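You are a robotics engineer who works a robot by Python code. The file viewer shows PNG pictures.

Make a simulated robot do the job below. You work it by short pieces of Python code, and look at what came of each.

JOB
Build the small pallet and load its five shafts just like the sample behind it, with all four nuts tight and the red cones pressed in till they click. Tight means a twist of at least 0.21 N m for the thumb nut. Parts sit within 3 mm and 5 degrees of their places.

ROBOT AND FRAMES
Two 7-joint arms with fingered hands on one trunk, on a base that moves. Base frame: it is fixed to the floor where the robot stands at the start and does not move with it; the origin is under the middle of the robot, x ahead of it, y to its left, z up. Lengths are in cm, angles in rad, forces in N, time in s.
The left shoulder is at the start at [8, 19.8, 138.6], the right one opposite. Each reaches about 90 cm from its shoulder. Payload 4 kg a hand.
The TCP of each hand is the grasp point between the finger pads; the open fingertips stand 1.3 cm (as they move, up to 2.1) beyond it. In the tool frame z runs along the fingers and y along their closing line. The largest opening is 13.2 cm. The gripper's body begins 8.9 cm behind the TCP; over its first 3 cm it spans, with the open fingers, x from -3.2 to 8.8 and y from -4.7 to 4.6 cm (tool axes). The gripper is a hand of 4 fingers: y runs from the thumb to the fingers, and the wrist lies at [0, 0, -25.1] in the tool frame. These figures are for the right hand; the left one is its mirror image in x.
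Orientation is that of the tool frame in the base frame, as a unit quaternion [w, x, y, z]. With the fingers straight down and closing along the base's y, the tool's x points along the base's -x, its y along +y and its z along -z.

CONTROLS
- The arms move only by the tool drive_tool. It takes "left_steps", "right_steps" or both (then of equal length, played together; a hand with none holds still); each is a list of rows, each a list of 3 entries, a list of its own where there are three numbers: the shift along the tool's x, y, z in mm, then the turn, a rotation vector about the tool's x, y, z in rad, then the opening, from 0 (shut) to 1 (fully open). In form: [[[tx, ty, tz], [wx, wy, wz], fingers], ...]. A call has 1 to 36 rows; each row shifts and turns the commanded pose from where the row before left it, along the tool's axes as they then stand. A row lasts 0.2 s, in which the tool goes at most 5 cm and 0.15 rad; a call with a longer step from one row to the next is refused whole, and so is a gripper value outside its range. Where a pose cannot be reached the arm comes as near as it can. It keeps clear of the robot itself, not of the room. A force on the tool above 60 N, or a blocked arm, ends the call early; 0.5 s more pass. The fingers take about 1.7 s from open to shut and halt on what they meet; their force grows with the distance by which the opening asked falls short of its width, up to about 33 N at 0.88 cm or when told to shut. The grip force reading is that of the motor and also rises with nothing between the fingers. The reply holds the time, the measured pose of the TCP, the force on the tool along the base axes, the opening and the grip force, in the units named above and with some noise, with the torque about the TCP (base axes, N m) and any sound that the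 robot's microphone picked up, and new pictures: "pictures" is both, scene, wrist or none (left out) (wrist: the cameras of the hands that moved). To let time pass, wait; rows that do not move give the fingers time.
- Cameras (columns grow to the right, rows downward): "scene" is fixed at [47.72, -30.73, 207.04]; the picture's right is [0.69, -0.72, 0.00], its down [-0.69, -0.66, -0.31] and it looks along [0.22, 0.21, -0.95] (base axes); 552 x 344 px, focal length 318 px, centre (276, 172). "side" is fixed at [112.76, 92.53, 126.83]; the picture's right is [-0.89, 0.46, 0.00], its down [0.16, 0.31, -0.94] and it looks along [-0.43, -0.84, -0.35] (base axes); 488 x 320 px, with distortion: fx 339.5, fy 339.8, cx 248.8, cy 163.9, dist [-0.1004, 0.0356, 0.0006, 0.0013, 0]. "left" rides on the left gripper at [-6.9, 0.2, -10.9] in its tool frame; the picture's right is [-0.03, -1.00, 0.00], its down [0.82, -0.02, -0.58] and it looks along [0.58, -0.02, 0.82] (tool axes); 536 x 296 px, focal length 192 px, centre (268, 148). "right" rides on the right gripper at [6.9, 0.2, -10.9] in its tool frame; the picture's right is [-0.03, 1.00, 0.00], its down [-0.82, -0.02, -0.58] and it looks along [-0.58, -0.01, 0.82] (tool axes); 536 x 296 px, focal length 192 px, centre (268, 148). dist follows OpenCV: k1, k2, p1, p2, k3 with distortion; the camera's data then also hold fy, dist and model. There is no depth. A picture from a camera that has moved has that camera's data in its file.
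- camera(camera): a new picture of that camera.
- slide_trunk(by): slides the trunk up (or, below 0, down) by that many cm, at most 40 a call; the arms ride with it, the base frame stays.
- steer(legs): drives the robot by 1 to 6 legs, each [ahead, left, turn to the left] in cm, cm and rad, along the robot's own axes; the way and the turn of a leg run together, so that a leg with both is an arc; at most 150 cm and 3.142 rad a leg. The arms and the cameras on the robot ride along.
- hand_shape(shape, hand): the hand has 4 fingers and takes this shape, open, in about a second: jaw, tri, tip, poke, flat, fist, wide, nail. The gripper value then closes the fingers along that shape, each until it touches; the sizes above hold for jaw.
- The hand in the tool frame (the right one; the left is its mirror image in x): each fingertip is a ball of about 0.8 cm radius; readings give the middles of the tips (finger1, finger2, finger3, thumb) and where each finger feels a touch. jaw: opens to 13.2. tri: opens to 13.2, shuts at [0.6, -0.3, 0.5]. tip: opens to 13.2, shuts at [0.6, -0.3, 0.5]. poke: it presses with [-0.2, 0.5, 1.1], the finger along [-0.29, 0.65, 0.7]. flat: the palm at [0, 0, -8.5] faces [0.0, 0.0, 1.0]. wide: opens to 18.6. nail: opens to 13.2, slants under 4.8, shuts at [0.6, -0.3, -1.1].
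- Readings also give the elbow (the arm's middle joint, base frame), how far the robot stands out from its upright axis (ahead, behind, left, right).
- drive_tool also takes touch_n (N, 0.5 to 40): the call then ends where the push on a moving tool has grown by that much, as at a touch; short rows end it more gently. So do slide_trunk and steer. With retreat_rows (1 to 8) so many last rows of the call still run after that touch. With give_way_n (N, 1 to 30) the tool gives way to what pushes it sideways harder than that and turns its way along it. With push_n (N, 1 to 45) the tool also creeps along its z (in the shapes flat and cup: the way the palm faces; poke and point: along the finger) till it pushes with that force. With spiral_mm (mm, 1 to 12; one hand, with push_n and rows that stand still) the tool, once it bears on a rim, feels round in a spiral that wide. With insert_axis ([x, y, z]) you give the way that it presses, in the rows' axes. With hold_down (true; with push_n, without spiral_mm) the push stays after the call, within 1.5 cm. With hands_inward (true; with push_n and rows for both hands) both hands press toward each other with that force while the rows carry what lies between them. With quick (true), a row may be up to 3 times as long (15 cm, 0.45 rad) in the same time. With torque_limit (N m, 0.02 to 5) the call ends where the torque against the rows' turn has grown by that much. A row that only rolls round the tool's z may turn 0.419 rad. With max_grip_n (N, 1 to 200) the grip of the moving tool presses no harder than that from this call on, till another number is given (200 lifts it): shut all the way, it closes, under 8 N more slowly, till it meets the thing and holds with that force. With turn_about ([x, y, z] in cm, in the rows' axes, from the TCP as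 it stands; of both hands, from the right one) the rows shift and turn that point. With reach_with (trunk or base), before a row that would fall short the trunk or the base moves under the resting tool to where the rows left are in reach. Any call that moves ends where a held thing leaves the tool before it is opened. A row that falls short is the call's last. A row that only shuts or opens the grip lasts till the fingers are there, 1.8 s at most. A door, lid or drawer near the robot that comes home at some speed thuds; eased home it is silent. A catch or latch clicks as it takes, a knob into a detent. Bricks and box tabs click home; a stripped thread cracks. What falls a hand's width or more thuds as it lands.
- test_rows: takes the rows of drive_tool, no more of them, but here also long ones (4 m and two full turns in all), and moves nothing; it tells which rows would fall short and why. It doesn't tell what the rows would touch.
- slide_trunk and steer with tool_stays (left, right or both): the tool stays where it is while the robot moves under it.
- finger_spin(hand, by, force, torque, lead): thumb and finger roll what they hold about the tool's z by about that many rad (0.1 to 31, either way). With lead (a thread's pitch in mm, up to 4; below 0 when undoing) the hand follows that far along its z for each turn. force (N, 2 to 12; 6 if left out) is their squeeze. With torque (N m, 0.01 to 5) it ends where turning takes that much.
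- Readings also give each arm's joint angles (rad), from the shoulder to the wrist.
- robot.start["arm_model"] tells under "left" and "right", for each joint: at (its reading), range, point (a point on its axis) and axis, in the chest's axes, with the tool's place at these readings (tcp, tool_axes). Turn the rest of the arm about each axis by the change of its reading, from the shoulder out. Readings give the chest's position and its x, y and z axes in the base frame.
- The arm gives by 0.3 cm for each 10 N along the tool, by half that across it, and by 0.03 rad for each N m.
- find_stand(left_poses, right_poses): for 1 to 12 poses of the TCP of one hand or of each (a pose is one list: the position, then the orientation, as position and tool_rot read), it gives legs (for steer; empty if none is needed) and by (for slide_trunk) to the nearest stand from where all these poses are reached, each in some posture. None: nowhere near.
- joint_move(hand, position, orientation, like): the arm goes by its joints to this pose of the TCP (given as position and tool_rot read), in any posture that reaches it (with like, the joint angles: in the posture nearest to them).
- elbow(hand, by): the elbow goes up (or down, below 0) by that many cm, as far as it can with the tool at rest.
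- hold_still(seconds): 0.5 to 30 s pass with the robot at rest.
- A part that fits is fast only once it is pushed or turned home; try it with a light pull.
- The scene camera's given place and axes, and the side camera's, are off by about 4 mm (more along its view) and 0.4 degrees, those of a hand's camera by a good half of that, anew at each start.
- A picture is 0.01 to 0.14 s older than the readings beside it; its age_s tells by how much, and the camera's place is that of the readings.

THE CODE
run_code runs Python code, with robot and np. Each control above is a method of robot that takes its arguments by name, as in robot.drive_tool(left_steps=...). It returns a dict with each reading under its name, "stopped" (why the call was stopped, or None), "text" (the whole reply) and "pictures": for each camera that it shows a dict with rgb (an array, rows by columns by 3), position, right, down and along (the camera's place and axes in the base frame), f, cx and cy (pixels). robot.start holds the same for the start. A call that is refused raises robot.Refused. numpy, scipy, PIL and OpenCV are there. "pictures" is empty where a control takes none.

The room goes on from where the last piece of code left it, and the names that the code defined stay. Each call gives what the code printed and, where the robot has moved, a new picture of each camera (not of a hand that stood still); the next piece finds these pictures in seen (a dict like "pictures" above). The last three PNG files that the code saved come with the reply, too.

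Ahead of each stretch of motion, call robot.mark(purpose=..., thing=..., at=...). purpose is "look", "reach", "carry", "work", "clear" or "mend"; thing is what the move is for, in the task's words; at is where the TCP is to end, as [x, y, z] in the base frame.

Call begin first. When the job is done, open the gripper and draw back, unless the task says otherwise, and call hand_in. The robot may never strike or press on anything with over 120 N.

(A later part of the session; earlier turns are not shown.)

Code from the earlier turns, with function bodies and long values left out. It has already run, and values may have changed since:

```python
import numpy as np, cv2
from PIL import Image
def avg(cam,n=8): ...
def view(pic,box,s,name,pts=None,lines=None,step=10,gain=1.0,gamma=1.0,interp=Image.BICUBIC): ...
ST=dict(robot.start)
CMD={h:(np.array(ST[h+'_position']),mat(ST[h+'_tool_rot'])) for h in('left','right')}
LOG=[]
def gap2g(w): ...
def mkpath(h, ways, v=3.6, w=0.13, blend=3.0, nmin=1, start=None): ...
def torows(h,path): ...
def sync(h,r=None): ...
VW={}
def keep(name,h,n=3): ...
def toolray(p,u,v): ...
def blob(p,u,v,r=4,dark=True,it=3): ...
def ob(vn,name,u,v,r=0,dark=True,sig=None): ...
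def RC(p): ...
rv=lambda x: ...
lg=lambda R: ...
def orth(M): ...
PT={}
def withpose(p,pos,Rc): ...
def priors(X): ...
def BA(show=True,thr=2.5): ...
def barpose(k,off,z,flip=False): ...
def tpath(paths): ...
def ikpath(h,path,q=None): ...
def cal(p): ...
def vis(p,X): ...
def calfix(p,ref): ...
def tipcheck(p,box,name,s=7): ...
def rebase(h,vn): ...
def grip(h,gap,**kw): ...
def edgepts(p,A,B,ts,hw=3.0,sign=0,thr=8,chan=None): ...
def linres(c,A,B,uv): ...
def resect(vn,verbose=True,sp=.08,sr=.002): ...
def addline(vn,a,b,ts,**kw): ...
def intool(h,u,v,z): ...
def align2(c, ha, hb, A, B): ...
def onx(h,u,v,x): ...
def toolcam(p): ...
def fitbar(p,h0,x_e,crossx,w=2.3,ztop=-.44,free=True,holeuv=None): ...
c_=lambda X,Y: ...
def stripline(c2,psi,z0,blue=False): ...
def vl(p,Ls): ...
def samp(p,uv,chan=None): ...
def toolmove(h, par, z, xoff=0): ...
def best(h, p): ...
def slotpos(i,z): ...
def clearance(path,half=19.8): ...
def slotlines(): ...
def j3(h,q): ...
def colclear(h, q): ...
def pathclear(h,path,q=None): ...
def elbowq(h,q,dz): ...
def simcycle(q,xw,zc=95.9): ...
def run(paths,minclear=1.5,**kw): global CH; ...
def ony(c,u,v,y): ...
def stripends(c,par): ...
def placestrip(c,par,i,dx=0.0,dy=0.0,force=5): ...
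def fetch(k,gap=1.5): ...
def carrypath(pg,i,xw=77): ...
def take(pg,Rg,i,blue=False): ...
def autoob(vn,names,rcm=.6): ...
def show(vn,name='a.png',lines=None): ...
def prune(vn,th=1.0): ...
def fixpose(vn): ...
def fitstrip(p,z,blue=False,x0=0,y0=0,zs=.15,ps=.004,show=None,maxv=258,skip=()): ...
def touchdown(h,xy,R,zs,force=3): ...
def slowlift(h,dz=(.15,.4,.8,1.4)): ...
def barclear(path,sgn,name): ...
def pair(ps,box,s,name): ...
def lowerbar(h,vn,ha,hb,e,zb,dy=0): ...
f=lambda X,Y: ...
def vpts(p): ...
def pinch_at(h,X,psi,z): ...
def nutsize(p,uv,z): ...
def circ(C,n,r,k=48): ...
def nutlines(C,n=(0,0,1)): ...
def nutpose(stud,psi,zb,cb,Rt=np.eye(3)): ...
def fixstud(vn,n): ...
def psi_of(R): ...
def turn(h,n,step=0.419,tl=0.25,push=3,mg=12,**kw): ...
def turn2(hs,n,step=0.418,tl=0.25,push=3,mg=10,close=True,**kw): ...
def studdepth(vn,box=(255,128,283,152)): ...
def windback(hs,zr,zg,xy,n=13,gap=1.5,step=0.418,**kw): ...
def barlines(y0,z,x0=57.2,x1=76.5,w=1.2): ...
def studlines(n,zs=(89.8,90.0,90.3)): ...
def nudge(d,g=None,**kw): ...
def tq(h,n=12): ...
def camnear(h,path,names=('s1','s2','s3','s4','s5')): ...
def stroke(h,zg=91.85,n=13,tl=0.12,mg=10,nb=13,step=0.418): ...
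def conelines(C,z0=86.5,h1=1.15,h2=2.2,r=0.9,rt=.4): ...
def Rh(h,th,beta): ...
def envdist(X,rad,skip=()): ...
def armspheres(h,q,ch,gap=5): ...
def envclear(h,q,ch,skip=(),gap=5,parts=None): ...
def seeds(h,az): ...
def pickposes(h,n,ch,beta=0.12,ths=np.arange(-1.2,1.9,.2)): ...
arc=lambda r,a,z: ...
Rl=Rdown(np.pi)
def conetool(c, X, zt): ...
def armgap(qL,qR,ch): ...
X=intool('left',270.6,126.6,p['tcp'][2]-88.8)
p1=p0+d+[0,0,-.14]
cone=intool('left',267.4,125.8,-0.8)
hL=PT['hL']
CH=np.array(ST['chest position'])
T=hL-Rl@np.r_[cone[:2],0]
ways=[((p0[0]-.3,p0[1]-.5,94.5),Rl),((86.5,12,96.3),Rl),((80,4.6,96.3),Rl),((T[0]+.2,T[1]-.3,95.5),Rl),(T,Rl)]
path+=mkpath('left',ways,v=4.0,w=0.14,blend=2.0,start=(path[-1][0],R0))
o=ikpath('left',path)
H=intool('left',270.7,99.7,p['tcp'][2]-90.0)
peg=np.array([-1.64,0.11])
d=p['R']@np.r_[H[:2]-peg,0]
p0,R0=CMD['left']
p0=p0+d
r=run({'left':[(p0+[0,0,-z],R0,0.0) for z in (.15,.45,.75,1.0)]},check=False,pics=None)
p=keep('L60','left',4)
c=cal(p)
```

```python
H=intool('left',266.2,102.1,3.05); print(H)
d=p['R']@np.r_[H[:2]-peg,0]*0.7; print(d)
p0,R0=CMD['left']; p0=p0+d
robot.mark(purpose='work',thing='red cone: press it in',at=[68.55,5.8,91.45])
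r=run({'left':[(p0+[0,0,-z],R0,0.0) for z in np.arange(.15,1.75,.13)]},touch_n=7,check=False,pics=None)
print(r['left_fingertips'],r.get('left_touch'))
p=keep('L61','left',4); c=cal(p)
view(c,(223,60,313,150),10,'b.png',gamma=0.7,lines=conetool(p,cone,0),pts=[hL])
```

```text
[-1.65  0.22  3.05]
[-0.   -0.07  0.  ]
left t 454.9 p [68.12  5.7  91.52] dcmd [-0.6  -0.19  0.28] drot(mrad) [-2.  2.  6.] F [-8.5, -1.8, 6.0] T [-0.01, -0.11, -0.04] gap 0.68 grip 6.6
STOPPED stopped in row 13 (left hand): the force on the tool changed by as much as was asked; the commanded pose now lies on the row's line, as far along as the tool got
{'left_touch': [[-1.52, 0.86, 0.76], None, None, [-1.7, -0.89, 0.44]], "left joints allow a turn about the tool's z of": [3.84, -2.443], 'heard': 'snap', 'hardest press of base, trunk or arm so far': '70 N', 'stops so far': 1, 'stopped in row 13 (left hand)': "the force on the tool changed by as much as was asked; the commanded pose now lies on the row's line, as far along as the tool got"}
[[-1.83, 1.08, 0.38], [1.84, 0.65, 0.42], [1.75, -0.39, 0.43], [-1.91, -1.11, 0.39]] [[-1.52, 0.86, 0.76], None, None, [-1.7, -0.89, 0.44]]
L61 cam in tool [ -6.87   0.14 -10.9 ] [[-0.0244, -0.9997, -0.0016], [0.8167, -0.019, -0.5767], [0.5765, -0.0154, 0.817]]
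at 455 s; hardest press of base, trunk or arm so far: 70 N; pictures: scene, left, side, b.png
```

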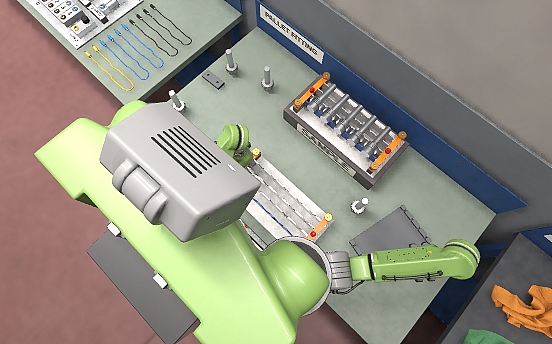

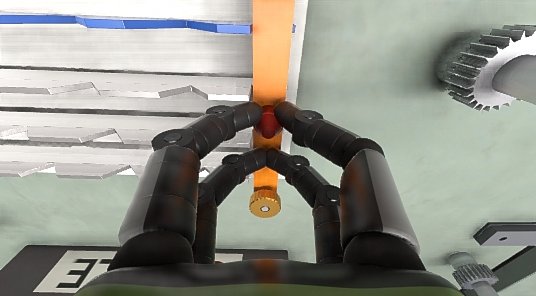

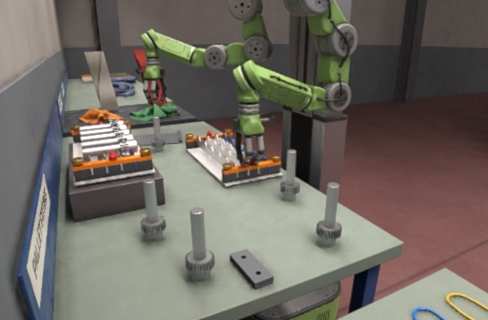

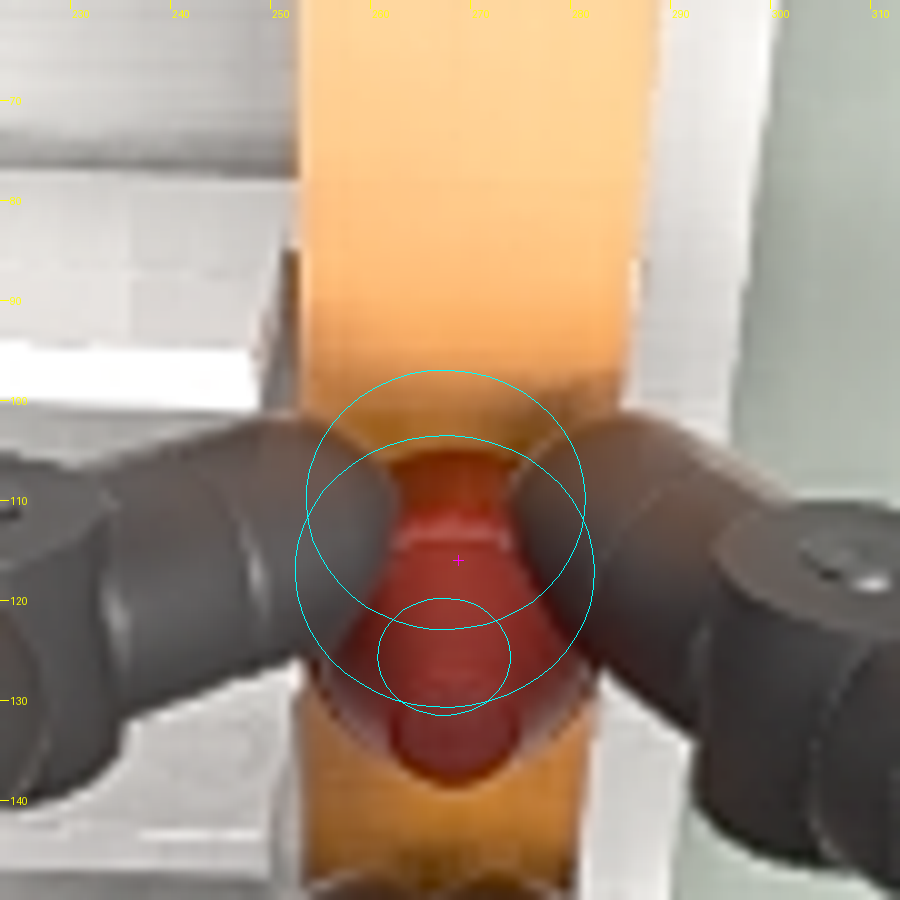

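```python
robot.mark(purpose='work',thing='red cone: press home and try with a light pull',at=[68.7,5.7,91.5])
p0,R0=CMD['left']
r=run({'left':[(p0+[0,0,.1],R0,gap2g(2.4)),(p0+[0.45,0.03,.15],R0,gap2g(2.4))]},check=False,pics=None)
p=keep('L62','left',4); c=cal(p)
view(c,(223,70,313,160),10,'b.png',gamma=0.7,lines=conetool(p,(-1.83,0.05,p['tcp'][2]-92.2),0),pts=[hL])
```

```text
left t 456.0 p [68.88  5.67 91.69] dcmd [ 0.31 -0.06  0.02] drot(mrad) [ 2.  0. -0.] F [0.1, 0.2, 0.1] T [0.01, 0.04, -0.02] gap 2.48 grip 0.1
{"left joints allow a turn about the tool's z of": [3.84, -2.443], 'hardest press of base, trunk or arm so far': '70 N', 'stops so far': 1}
L62 cam in tool [ -6.76   0.06 -10.79] [[-0.0246, -0.9997, 0.0003], [0.8165, -0.0202, -0.577], [0.5768, -0.014, 0.8167]]
at 456 s; hardest press of base, trunk or arm so far: 70 N; pictures: scene, left, side, b.png
```

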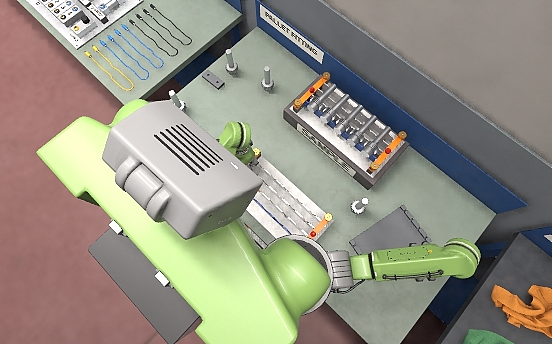

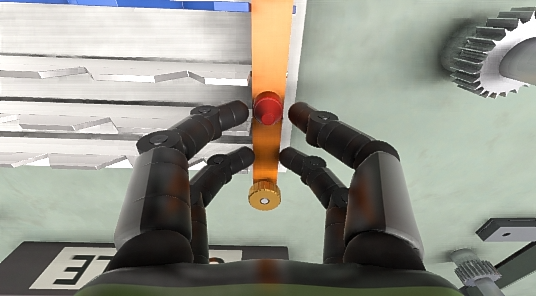

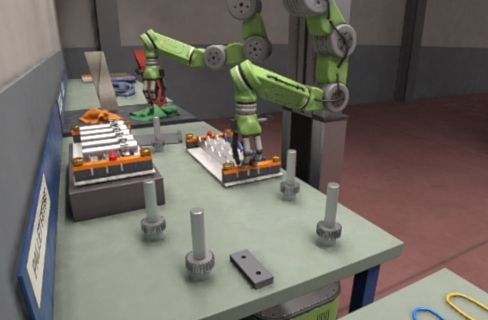

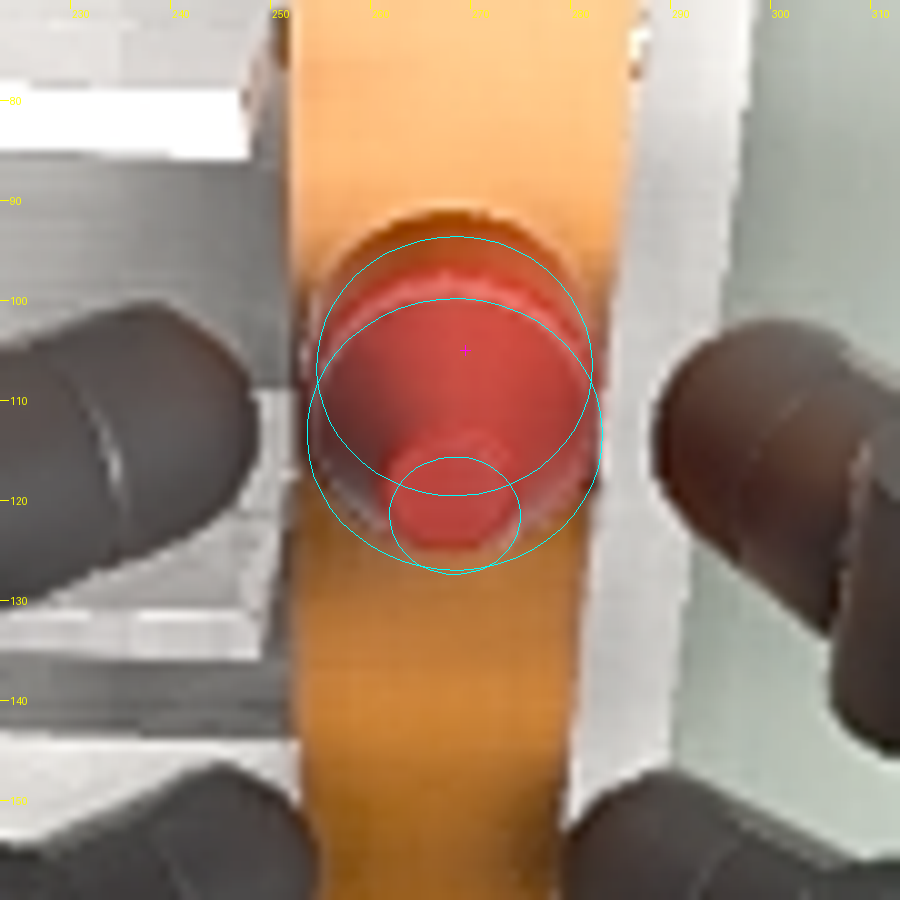

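```python
p0,R0=CMD['left']; p1=p0+[-0.1,0,-0.17]
r=run({'left':[(p1,R0,gap2g(2.3)),(p1,R0,0.0),(p1,R0,0.0)]+[(p1+[0,0,-z],R0,0.0) for z in (.1,.22,.22,.22)]},check=False,pics=None,max_grip_n=14)
print(r['left_fingertips'],r.get('left_touch'))
pa=keep('L63','left',3)
r=run({'left':[(p1+[0,0,z],R0,0.0) for z in (0,.15,.28,.28,.28)]},check=False,pics=None)
print(r['left_fingertips'],r.get('left_touch'))
pb=keep('L64','left',3)
pair([pa,pb],(233,70,303,140),10,'a.png')
```

```text
left t 458.3 p [68.8   5.86 91.48] dcmd [0.33 0.13 0.2 ] drot(mrad) [ 2. -6. -6.] F [-2.0, 2.8, 7.7] T [0.03, -0.02, -0.17] gap 0.75 grip 14.0
{'left_mean force': [-0.95, 3.42, 7.46], 'left_touch': [None, [2.02, 1.34, 1.31], [1.4, -0.74, 1.41], None], 'right_mean force': [0.08, 0.33, -0.08], "left joints allow a turn about the tool's z of": [3.84, -2.443], 'heard': 'pop', 'hardest press of base, trunk or arm so far': '70 N', 'stops so far': 1}
[[-1.74, 1.57, 0.4], [1.78, 1.56, 0.54], [1.78, -1.04, 0.48], [-1.76, -1.2, 0.65]] [None, [2.02, 1.34, 1.31], [1.4, -0.74, 1.41], None]
L63 cam in tool [ -6.72   0.12 -10.83] [[-0.0255, -0.9997, -0.0016], [0.8156, -0.0199, -0.5783], [0.578, -0.016, 0.8158]]
left t 459.4 p [68.95  5.86 91.63] dcmd [ 0.48  0.13 -0.15] drot(mrad) [ 2.  0. -4.] F [1.4, 1.7, -4.5] T [0.04, 0.04, -0.13] gap 0.71 grip 13.6
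{'left_mean force': [1.34, 1.59, -4.17], 'left_touch': [None, [2.28, 1.29, 1.57], None, None], 'right_mean force': [0.19, 0.11, -0.1], "left joints allow a turn about the tool's z of": [3.84, -2.443], 'hardest press of base, trunk or arm so far': '70 N', 'stops so far': 1}
[[-1.75, 1.73, 0.51], [1.75, 1.38, 0.58], [1.78, -1.04, 0.48], [-1.79, -1.13, 0.54]] [None, [2.28, 1.29, 1.57], None, None]
L64 cam in tool [ -6.88   0.11 -10.72] [[-0.024, -0.9996, 0.0008], [0.817, -0.0202, -0.5762], [0.576, -0.013, 0.8172]]
at 459 s; hardest press of base, trunk or arm so far: 70 N; pictures: scene, left, side, a.png
```

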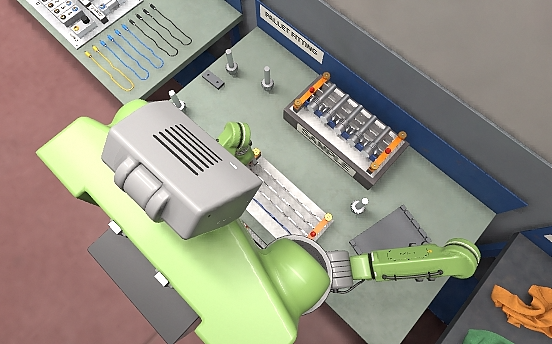

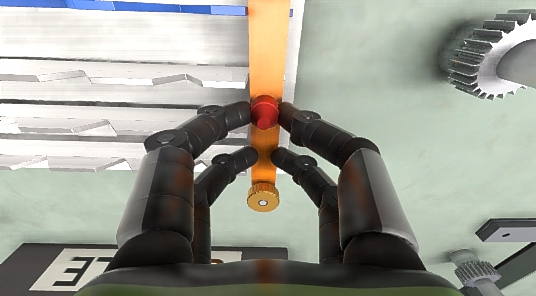

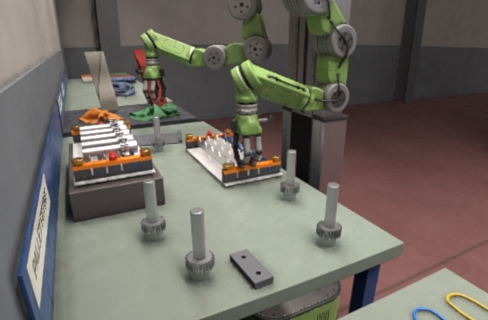

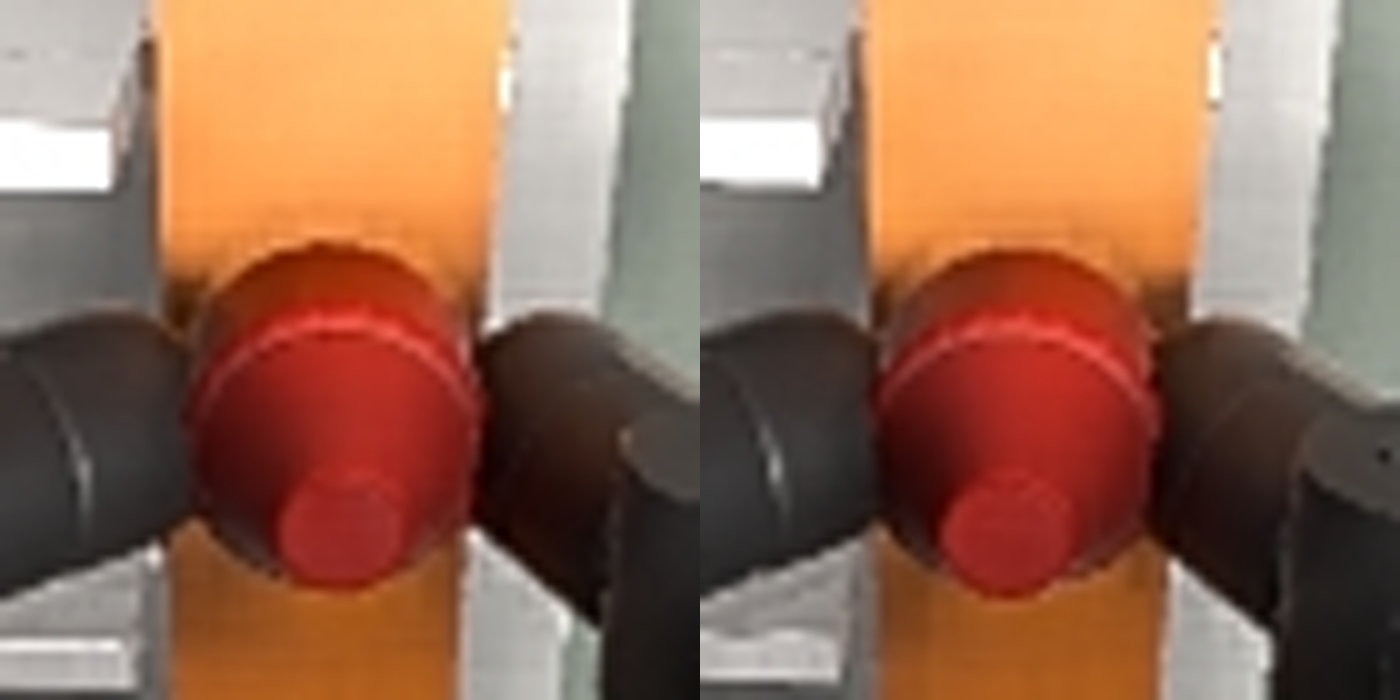

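```python
print([(q['clock'],q['heard']) for q in LOG if 'heard' in q])
robot.mark(purpose='mend',thing='red cone (popped free): lift it clear',at=[68.8,5.8,93.6])
p0,R0=CMD['left']
r=run({'left':[(p0+[0,0,z],R0,0.0) for z in (.15,.3,.5,.75,1.05,1.4,1.75,2.0)]},check=False,pics=None,touch_n=9)
print(r['left_fingertips'],r.get('left_touch'))
p=keep('L65','left',5); c=cal(p)
view(c,(223,60,313,150),10,'b.png',gamma=0.7,lines=conetool(p,(-1.85,0.1,-.8),0),pts=[hL])
```

```text
[(432.8, 'snap'), (454.9, 'snap'), (458.3, 'pop')]
left t 461.5 p [68.94  5.6  93.62] dcmd [ 0.47 -0.13 -0.16] drot(mrad) [ 2. -2. -2.] F [0.2, 0.6, -0.2] T [0.01, 0.02, 0.03] gap 0.62 grip 13.9
{'left_touch': [[-1.8, 1.41, 0.34], None, None, [-1.82, -0.62, 0.49]], "left joints allow a turn about the tool's z of": [3.665, -2.618], 'hardest press of base, trunk or arm so far': '70 N', 'stops so far': 1}
[[-1.8, 1.51, 0.33], [1.76, 0.71, 0.25], [1.85, -0.31, 0.16], [-1.74, -0.83, 0.49]] [[-1.8, 1.41, 0.34], None, None, [-1.82, -0.62, 0.49]]
L65 cam in tool [ -6.94  -0.03 -10.99] [[-0.0268, -0.9997, -0.0003], [0.8158, -0.0216, -0.578], [0.5777, -0.0157, 0.8161]]
at 461 s; hardest press of base, trunk or arm so far: 70 N; pictures: scene, left, side, b.png
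```

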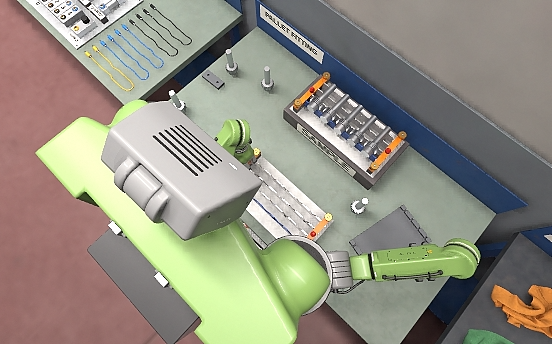

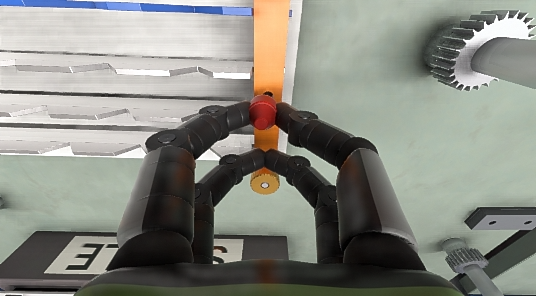

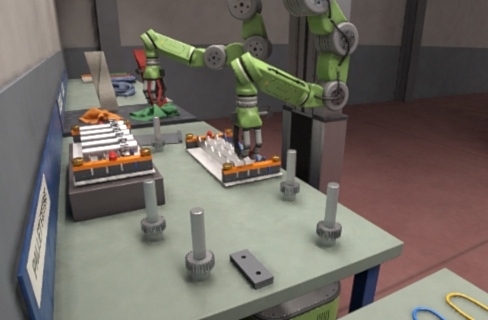

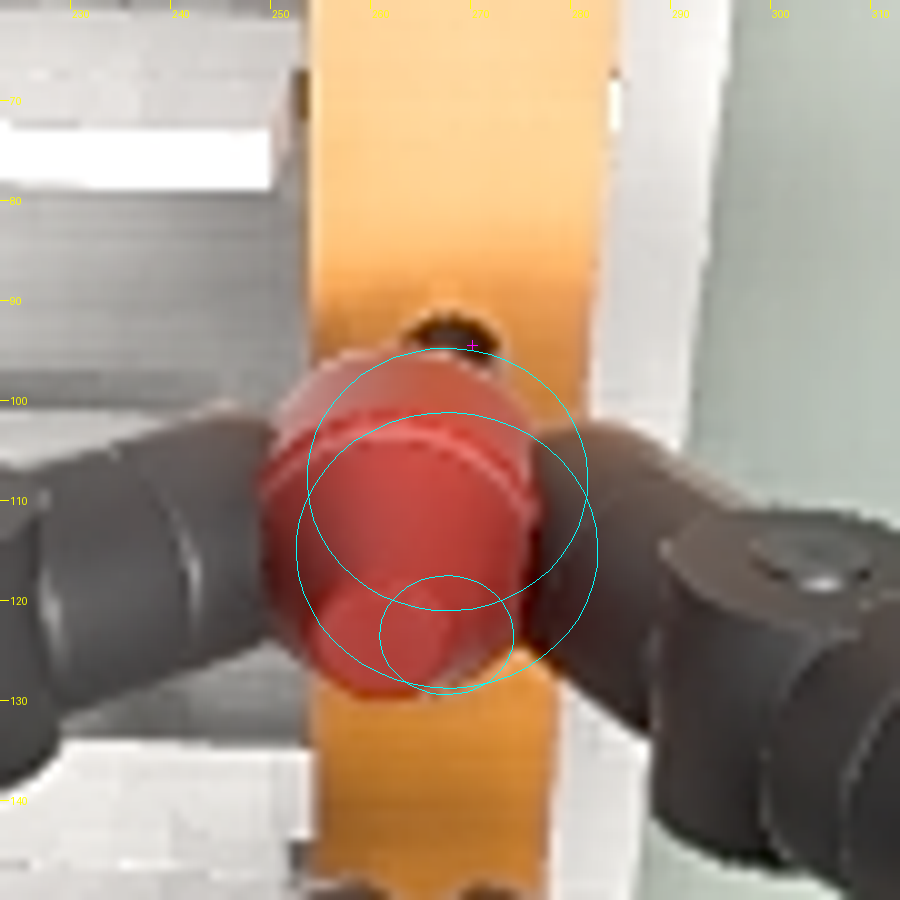

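```python
H=intool('left',267.9,96.6,p['tcp'][2]-90.0); print(H)
peg=np.array([-1.86,0.40]); d=p['R']@np.r_[H[:2]-peg,0]; print(d)
robot.mark(purpose='mend',thing='red cone: press it home again',at=[68.75,6.05,91.55])
p0,R0=CMD['left']; p0=p0+d
r=run({'left':[(p0+[0,0,-z],R0,0.0) for z in (.1,.3,.5,.6,.6)]},check=False,pics=None,max_grip_n=8)
print(r['left_fingertips'],r.get('left_touch'))
p=keep('L66','left',5); c=cal(p)
view(c,(223,60,313,150),10,'b.png',gamma=0.7,lines=conetool(p,(-1.85,0.42,-.8),0),pts=[hL])
```

```text
[-1.87  0.09  3.62]
[-0.01  0.31  0.  ]
left t 462.8 p [68.92  6.08 92.98] dcmd [ 0.46  0.04 -0.2 ] drot(mrad) [ 2. -2. -2.] F [-0.5, -0.2, 0.3] T [-0.01, -0.04, -0.02] gap 0.62 grip 8.0
{'left_touch': [[-1.84, 1.4, 0.38], None, None, [-1.83, -0.61, 0.48]], "left joints allow a turn about the tool's z of": [3.665, -2.618], 'hardest press of base, trunk or arm so far': '70 N', 'stops so far': 1}
[[-1.79, 1.63, 0.34], [1.83, 0.85, 0.34], [1.81, -0.39, 0.33], [-1.81, -0.97, 0.49]] [[-1.84, 1.4, 0.38], None, None, [-1.83, -0.61, 0.48]]
L66 cam in tool [ -6.83   0.08 -10.9 ] [[-0.0253, -0.9996, 0.0004], [0.8159, -0.0207, -0.5779], [0.5778, -0.0144, 0.8161]]
at 463 s; hardest press of base, trunk or arm so far: 70 N; pictures: scene, left, side, b.png
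```

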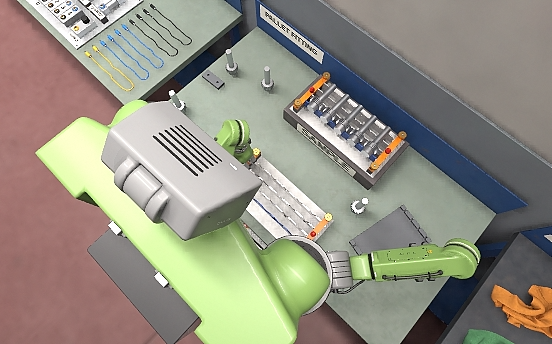

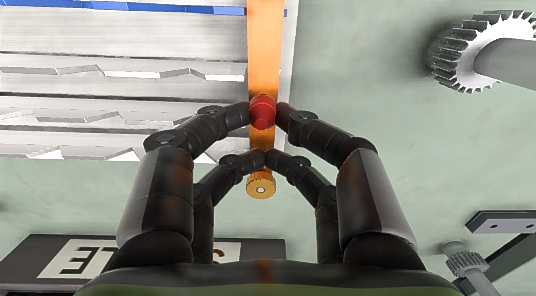

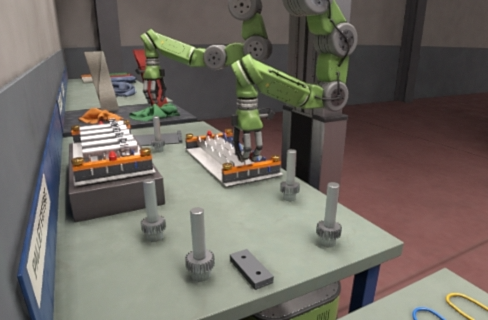

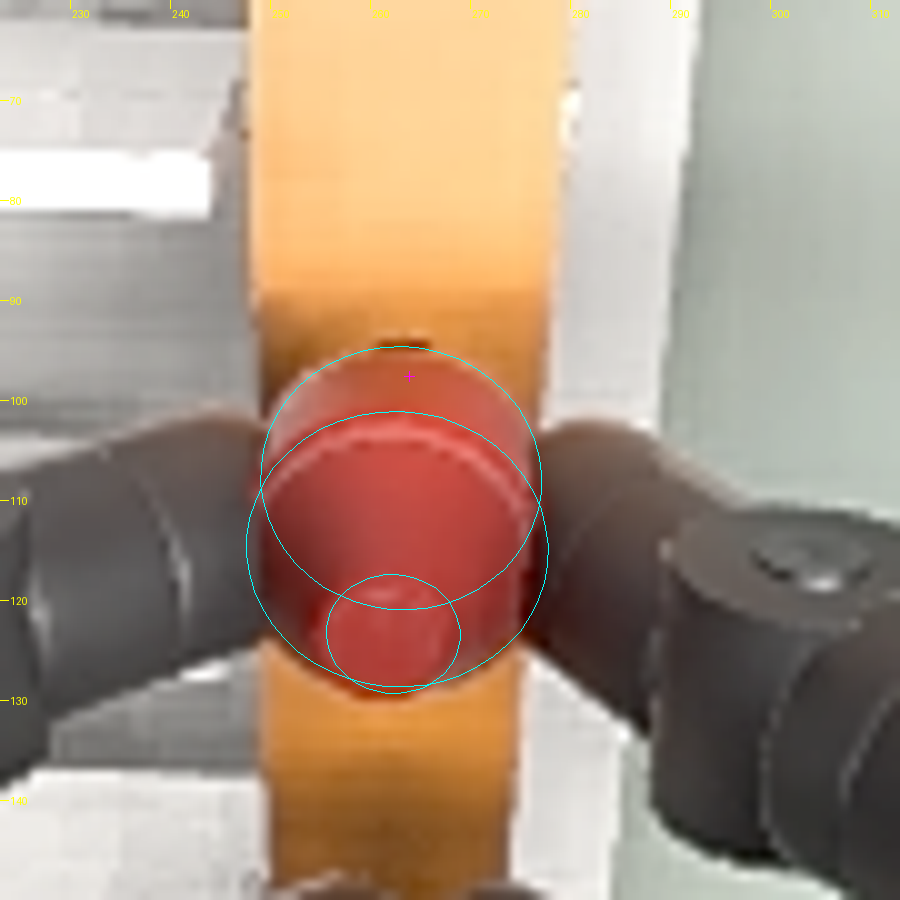

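```python
H=intool('left',263.3,99.0,2.98); print(H)
p0,R0=CMD['left']; p0=p0+[-0.04,0,0]
r=run({'left':[(p0+[0,0,-z],R0,0.0) for z in np.arange(.15,1.62,.12)]},touch_n=6,check=False,pics=None)
print(r['left_fingertips'],r.get('left_touch'))
p=keep('L67','left',4); c=cal(p)
view(c,(223,60,313,150),10,'b.png',gamma=0.7,lines=conetool(p,(-1.85,0.42,-.8),0),pts=[hL])
```

```text
[-1.91  0.44  2.98]
left t 465.9 p [68.89  6.12 91.56] dcmd [ 0.47  0.08 -0.03] drot(mrad) [ 2. -2. -2.] F [0.2, -0.1, 0.5] T [0.0, -0.02, 0.0] gap 0.57 grip 8.4
{'left_touch': [[-1.85, 1.38, 0.41], None, None, [-1.82, -0.6, 0.44]], "left joints allow a turn about the tool's z of": [3.84, -2.443], 'hardest press of base, trunk or arm so far': '70 N', 'stops so far': 1}
[[-1.79, 1.63, 0.34], [1.81, 0.72, 0.29], [1.81, -0.39, 0.33], [-1.77, -0.85, 0.54]] [[-1.85, 1.38, 0.41], None, None, [-1.82, -0.6, 0.44]]
L67 cam in tool [ -6.96   0.15 -10.75] [[-0.0266, -0.9996, 0.0005], [0.8159, -0.022, -0.5777], [0.5775, -0.0149, 0.8162]]
at 466 s; hardest press of base, trunk or arm so far: 70 N; pictures: scene, left, side, b.png
```

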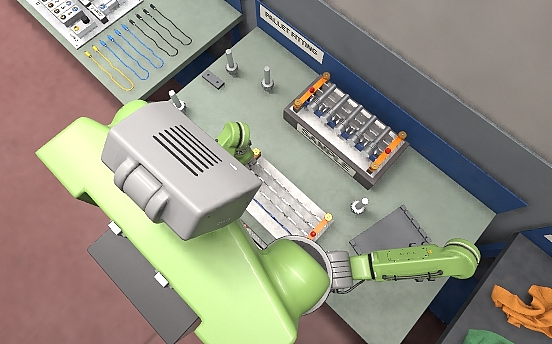

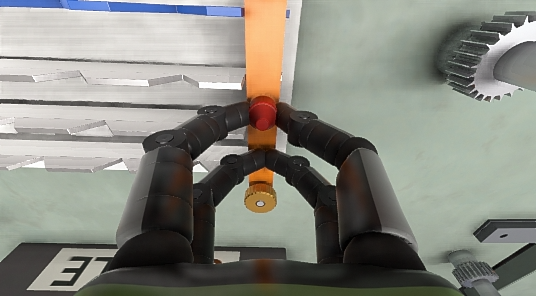

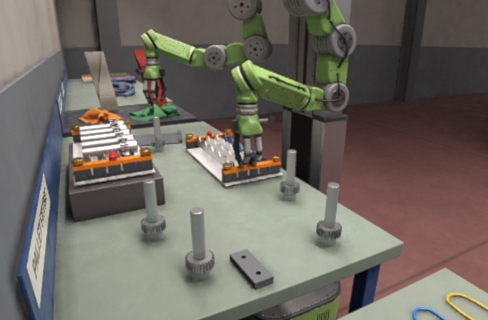

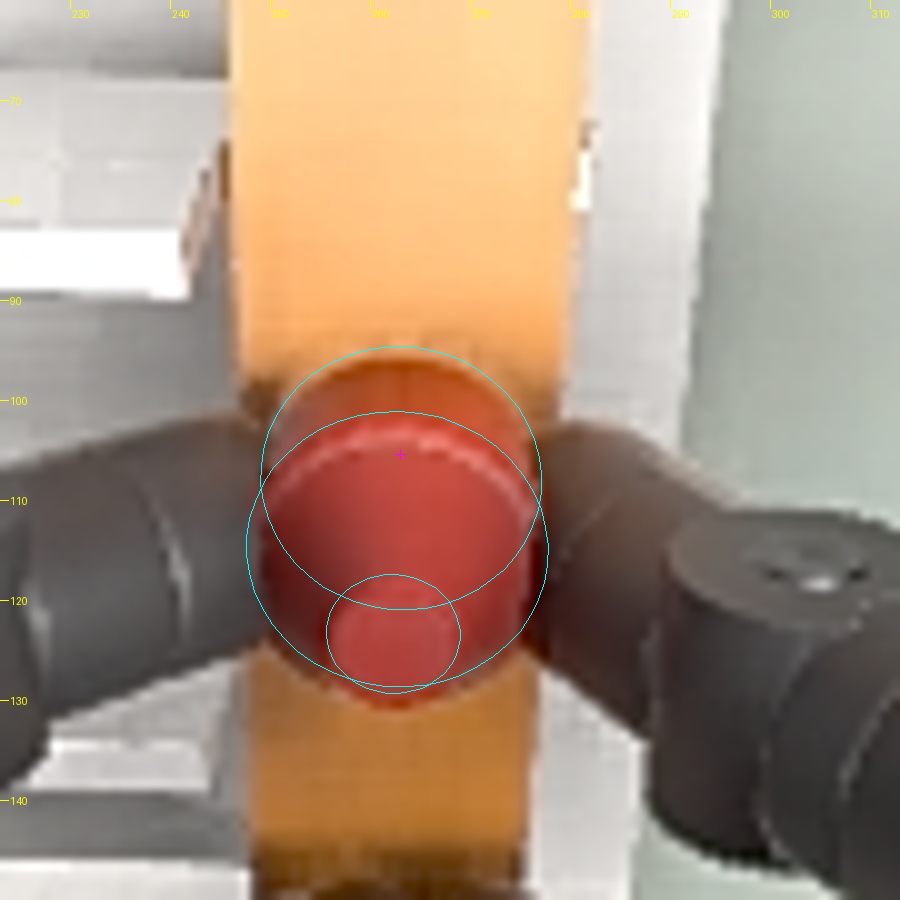

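```python
p0,R0=CMD['left']
r=run({'left':[(p0+[0,0,-z],R0,0.0) for z in np.arange(.07,.5,.07)]},touch_n=7,check=False,pics=None)
print(r['left_fingertips'],r.get('left_touch'))
p=keep('L68','left',4); c=cal(p)
view(c,(223,60,313,150),10,'b.png',gamma=0.7,lines=conetool(p,(-1.85,0.42,-.8),0),pts=[hL])
```

```text
left t 468.1 p [68.9   6.09 91.54] dcmd [0.48 0.05 0.44] drot(mrad) [ 2. -2. -4.] F [1.6, 1.8, 2.5] T [-0.04, 0.02, 0.0] gap 0.49 grip 8.4
STOPPED stopped in row 7 (left hand): the force on the tool changed by as much as was asked; the commanded pose now lies on the row's line, as far along as the tool got
{'left_touch': [[-1.8, 1.57, 0.74], None, None, None], "left joints allow a turn about the tool's z of": [3.84, -2.443], 'hardest press of base, trunk or arm so far': '70 N', 'stops so far': 1, 'stopped in row 7 (left hand)': "the force on the tool changed by as much as was asked; the commanded pose now lies on the row's line, as far along as the tool got"}
[[-1.79, 1.67, 0.43], [1.82, 0.99, 0.41], [1.77, -0.55, 0.47], [-1.75, -0.99, 0.68]] [[-1.8, 1.57, 0.74], None, None, None]
L68 cam in tool [ -6.83   0.04 -10.86] [[-0.0278, -0.9997, -0.0009], [0.8165, -0.0223, -0.5768], [0.5765, -0.0168, 0.8169]]
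at 468 s; hardest press of base, trunk or arm so far: 70 N; pictures: scene, side, b.png
```

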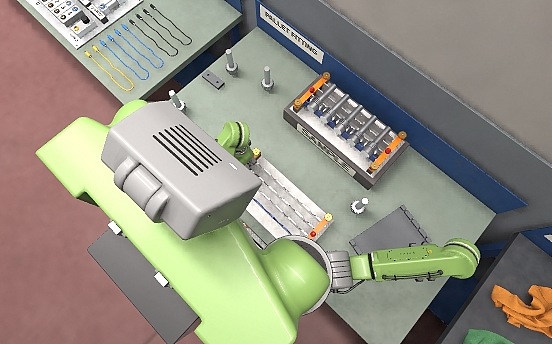

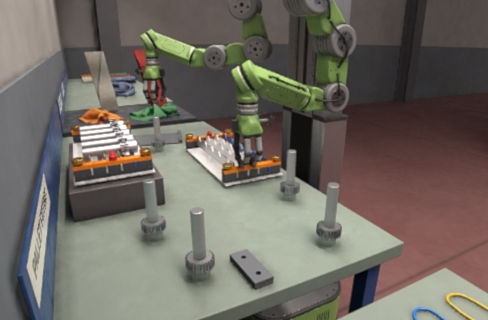

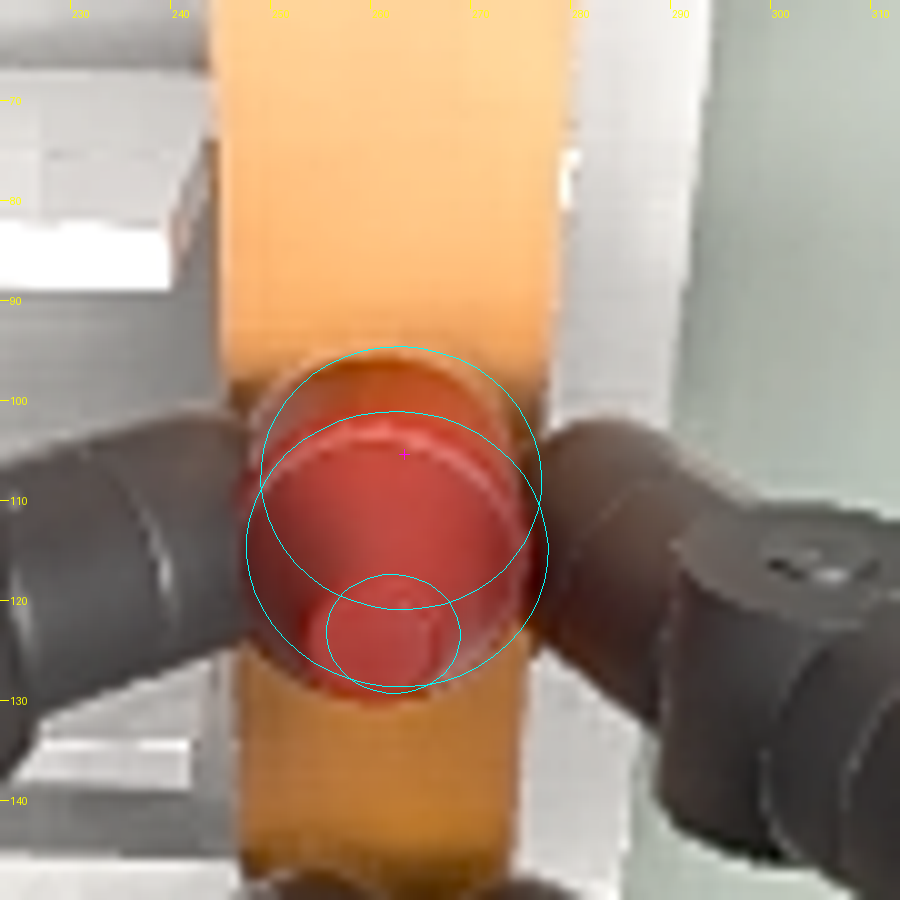

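```python
p0,R0=CMD['left']; g=gap2g(2.4)
pz=p0+[-0.03,-0.5,0]
path=[(p0+[0,0,.05],R0,g),(p0+[0,-.3,.4],R0,g),(pz+[0,0,1.5],R0,g),(pz+[0,0,2.7],R0,gap2g(1.6)),(pz+[0,0,2.7],R0,0.0)]
robot.mark(purpose='mend',thing='red cone: press on its top till it clicks',at=[68.75,5.65,93.6])
r=run({'left':path},check=False,pics=None,max_grip_n=8)
print(r['left_fingertips'],r.get('left_touch'))
p=keep('L69','left',5); c=cal(p)
view(c,(223,50,313,140),10,'b.png',gamma=0.7,lines=conetool(p,(-1.82,0.0,p['tcp'][2]-92.2),0),pts=[hL])
pd,_=avg('side',8); view(pd,(225,135,285,185),16,'c.png',gamma=0.8)
```

```text
left t 471.2 p [68.87  5.54 94.03] dcmd [ 0.   -0.05 -0.21] drot(mrad) [0. 0. 4.] F [-0.3, 0.5, -1.2] T [-0.02, 0.01, 0.0] gap 0.02 grip 8.2
{"left joints allow a turn about the tool's z of": [3.665, -2.618], 'hardest press of base, trunk or arm so far': '70 N', 'stops so far': 1}
[[-1.72, 0.6, 0.47], [1.8, 0.7, 0.5], [1.81, -0.56, 0.56], [-1.82, -0.62, 0.49]] None
L69 cam in tool [ -6.83   0.2  -10.84] [[-0.0253, -0.9997, 0.0008], [0.8164, -0.0211, -0.5769], [0.5768, -0.0139, 0.8167]]
at 471 s; hardest press of base, trunk or arm so far: 70 N; pictures: scene, left, side, b.png, c.png
```

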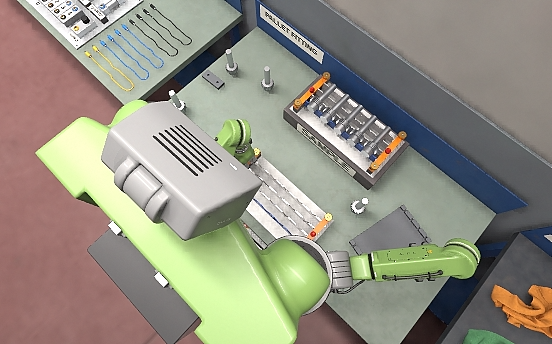

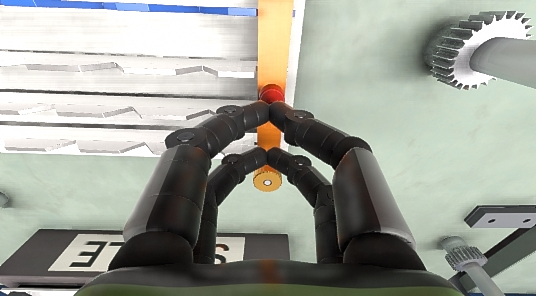

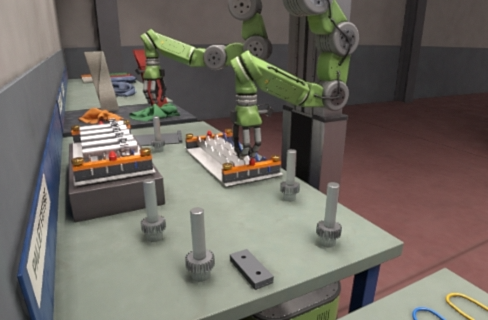

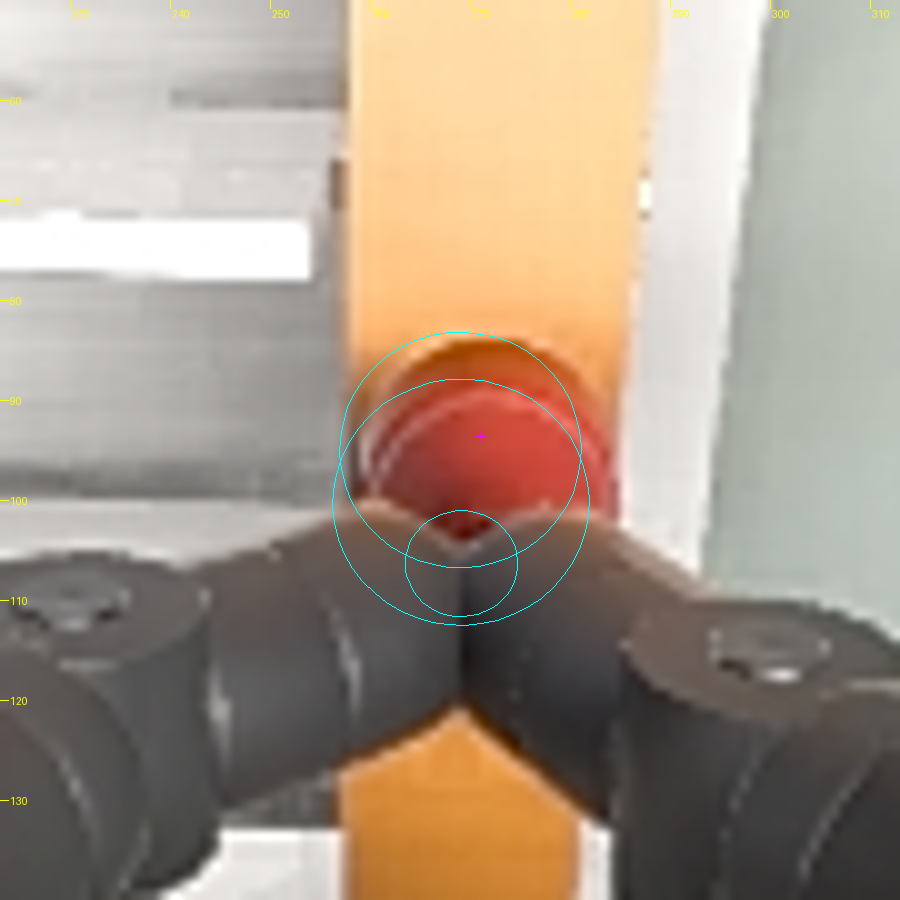

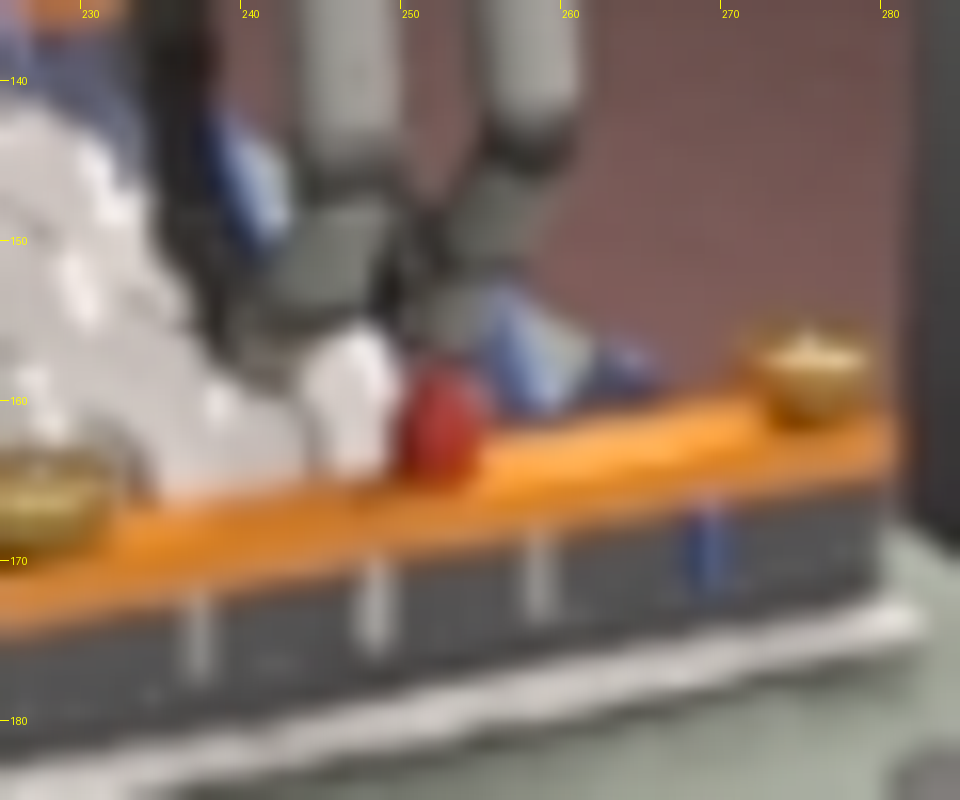

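```python
p0,R0=CMD['left']; p0=p0+[0.02,0.17,0]
r=run({'left':[(p0+[0,0,-z],R0,0.0) for z in np.arange(.1,1.35,.1)]},touch_n=12,check=False,pics=None)
print(r['left_fingertips'],r.get('left_touch'))
p=keep('L70','left',4); c=cal(p)
view(c,(223,50,313,140),10,'b.png',gamma=0.7,lines=conetool(p,(-1.82,0.0,p['tcp'][2]-92.2),0),pts=[hL])
```

```text
left t 473.6 p [68.84  5.61 93.78] dcmd [-0.05 -0.15  0.84] drot(mrad) [-2.  2.  4.] F [-0.2, -2.3, 4.9] T [-0.03, 0.04, 0.05] gap 0.02 grip 4.5
STOPPED stopped in row 10 (left hand): the force on the tool changed by as much as was asked; the commanded pose now lies on the row's line, as far along as the tool got
{"left joints allow a turn about the tool's z of": [3.665, -2.618], 'heard': 'snap', 'hardest press of base, trunk or arm so far': '70 N', 'stops so far': 1, 'stopped in row 10 (left hand)': "the force on the tool changed by as much as was asked; the commanded pose now lies on the row's line, as far along as the tool got"}
[[-1.75, 0.58, 0.54], [1.83, 0.56, 0.49], [1.83, -0.46, 0.4], [-1.82, -0.62, 0.49]] None
L70 cam in tool [ -6.74   0.05 -10.87] [[-0.0245, -0.9997, -0.0001], [0.8168, -0.0199, -0.5766], [0.5764, -0.0142, 0.8171]]
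at 474 s; hardest press of base, trunk or arm so far: 70 N; pictures: scene, left, side, b.png
```

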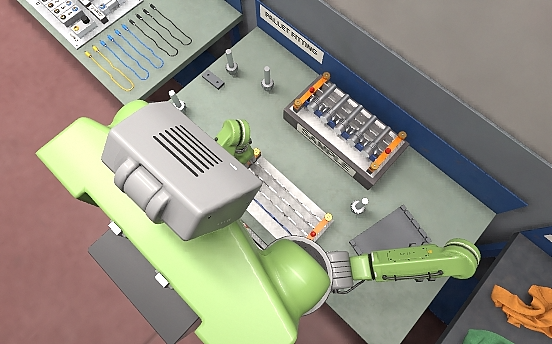

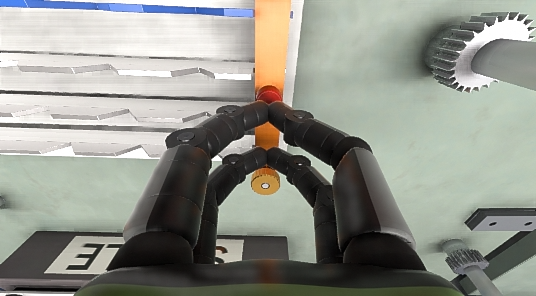

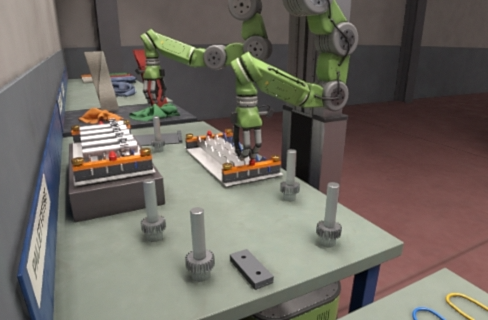

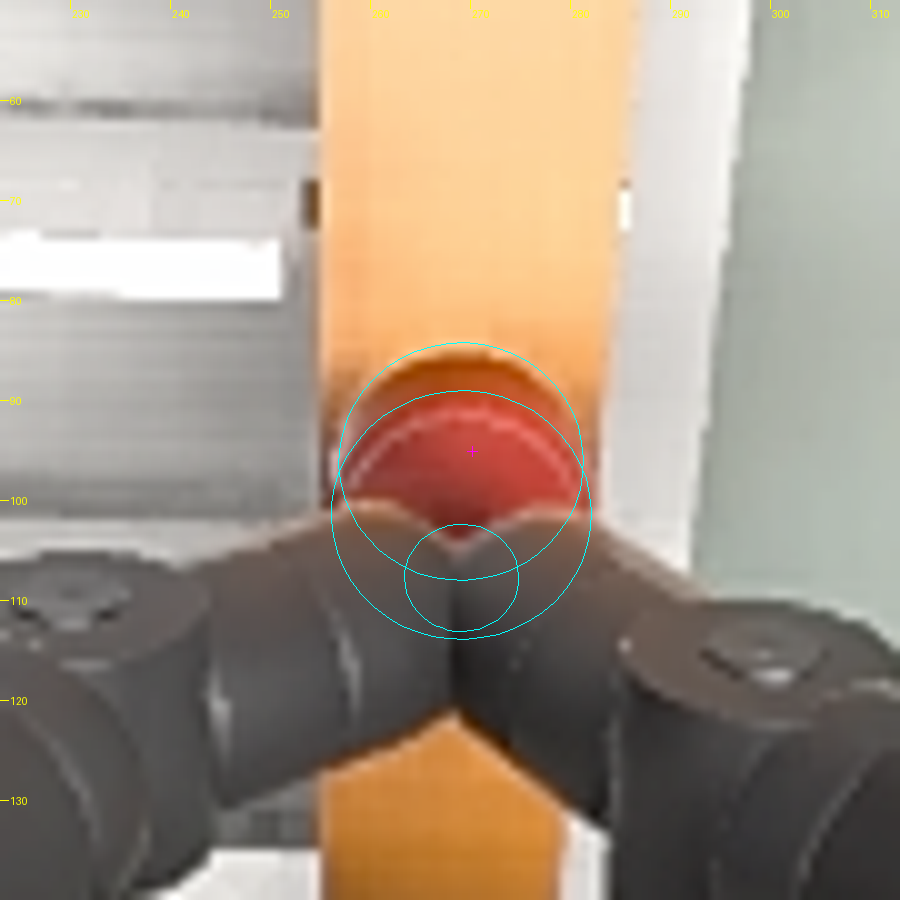

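```python
robot.mark(purpose='clear',thing='red cone in the left bar',at=[69.3,5.2,98])
p0,R0=CMD['left']
r=run({'left':[(p0+[0,0,.5],R0,0.0),(p0+[0.1,-.1,1.8],R0,gap2g(1)),(p0+[0.4,-.3,3.6],R0,gap2g(2.5)),(p0+[0.6,-.4,4.6],R0,gap2g(4))]},check=False,pics=None,max_grip_n=200)
p=keep('L71','left',5)
def shaftlines(B,a=(0,0,1),h=(1.9,4.3,13.7),rh=1.6,rg=2.4,rs=1.1):
    a=np.array(a,float); a/=np.linalg.norm(a); B=np.array(B,float)
    return [circ(B,a,rh),circ(B+h[0]*a,a,rg),circ(B+h[1]*a,a,rg),circ(B+h[1]*a,a,rs),circ(B+h[2]*a,a,rs)]
pd,_=avg('side',12); pdc=calfix(pd,'D0'); VW['D5']=pd
view(pdc,(175,200,225,290),12,'t1.png',gamma=.8); view(pdc,(175,200,225,290),12,'t2.png',gamma=.8,lines=shaftlines(np.r_[PT['s3'][:2],85.02]))
Image.fromarray(np.hstack([np.array(Image.open('t1.png')),np.array(Image.open('t2.png'))])).save('a.png')
view(cal(VW['L46']),(215,140,315,265),9,'b.png',gamma=.8,lines=shaftlines(np.r_[PT['s3'][:2],85.02]))
view(pdc,(60,110,165,185),13,'c.png',gamma=1.2)
```

```text
left t 474.8 p [69.54  5.44 98.14] dcmd [ 0.1   0.23 -0.24] drot(mrad) [ 2.  0. -0.] F [-0.4, 0.2, 0.3] T [-0.02, -0.05, 0.01] gap 3.56 grip 0.0
{"left joints allow a turn about the tool's z of": [3.665, -2.618], 'hardest press of base, trunk or arm so far': '70 N', 'stops so far': 1}
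L71 cam in tool [ -6.84   0.19 -10.91] [[-0.0253, -0.9997, 0.0006], [0.8165, -0.021, -0.5769], [0.5768, -0.014, 0.8167]]
at 475 s; hardest press of base, trunk or arm so far: 70 N; pictures: scene, left, side, a.png, b.png, c.png
```

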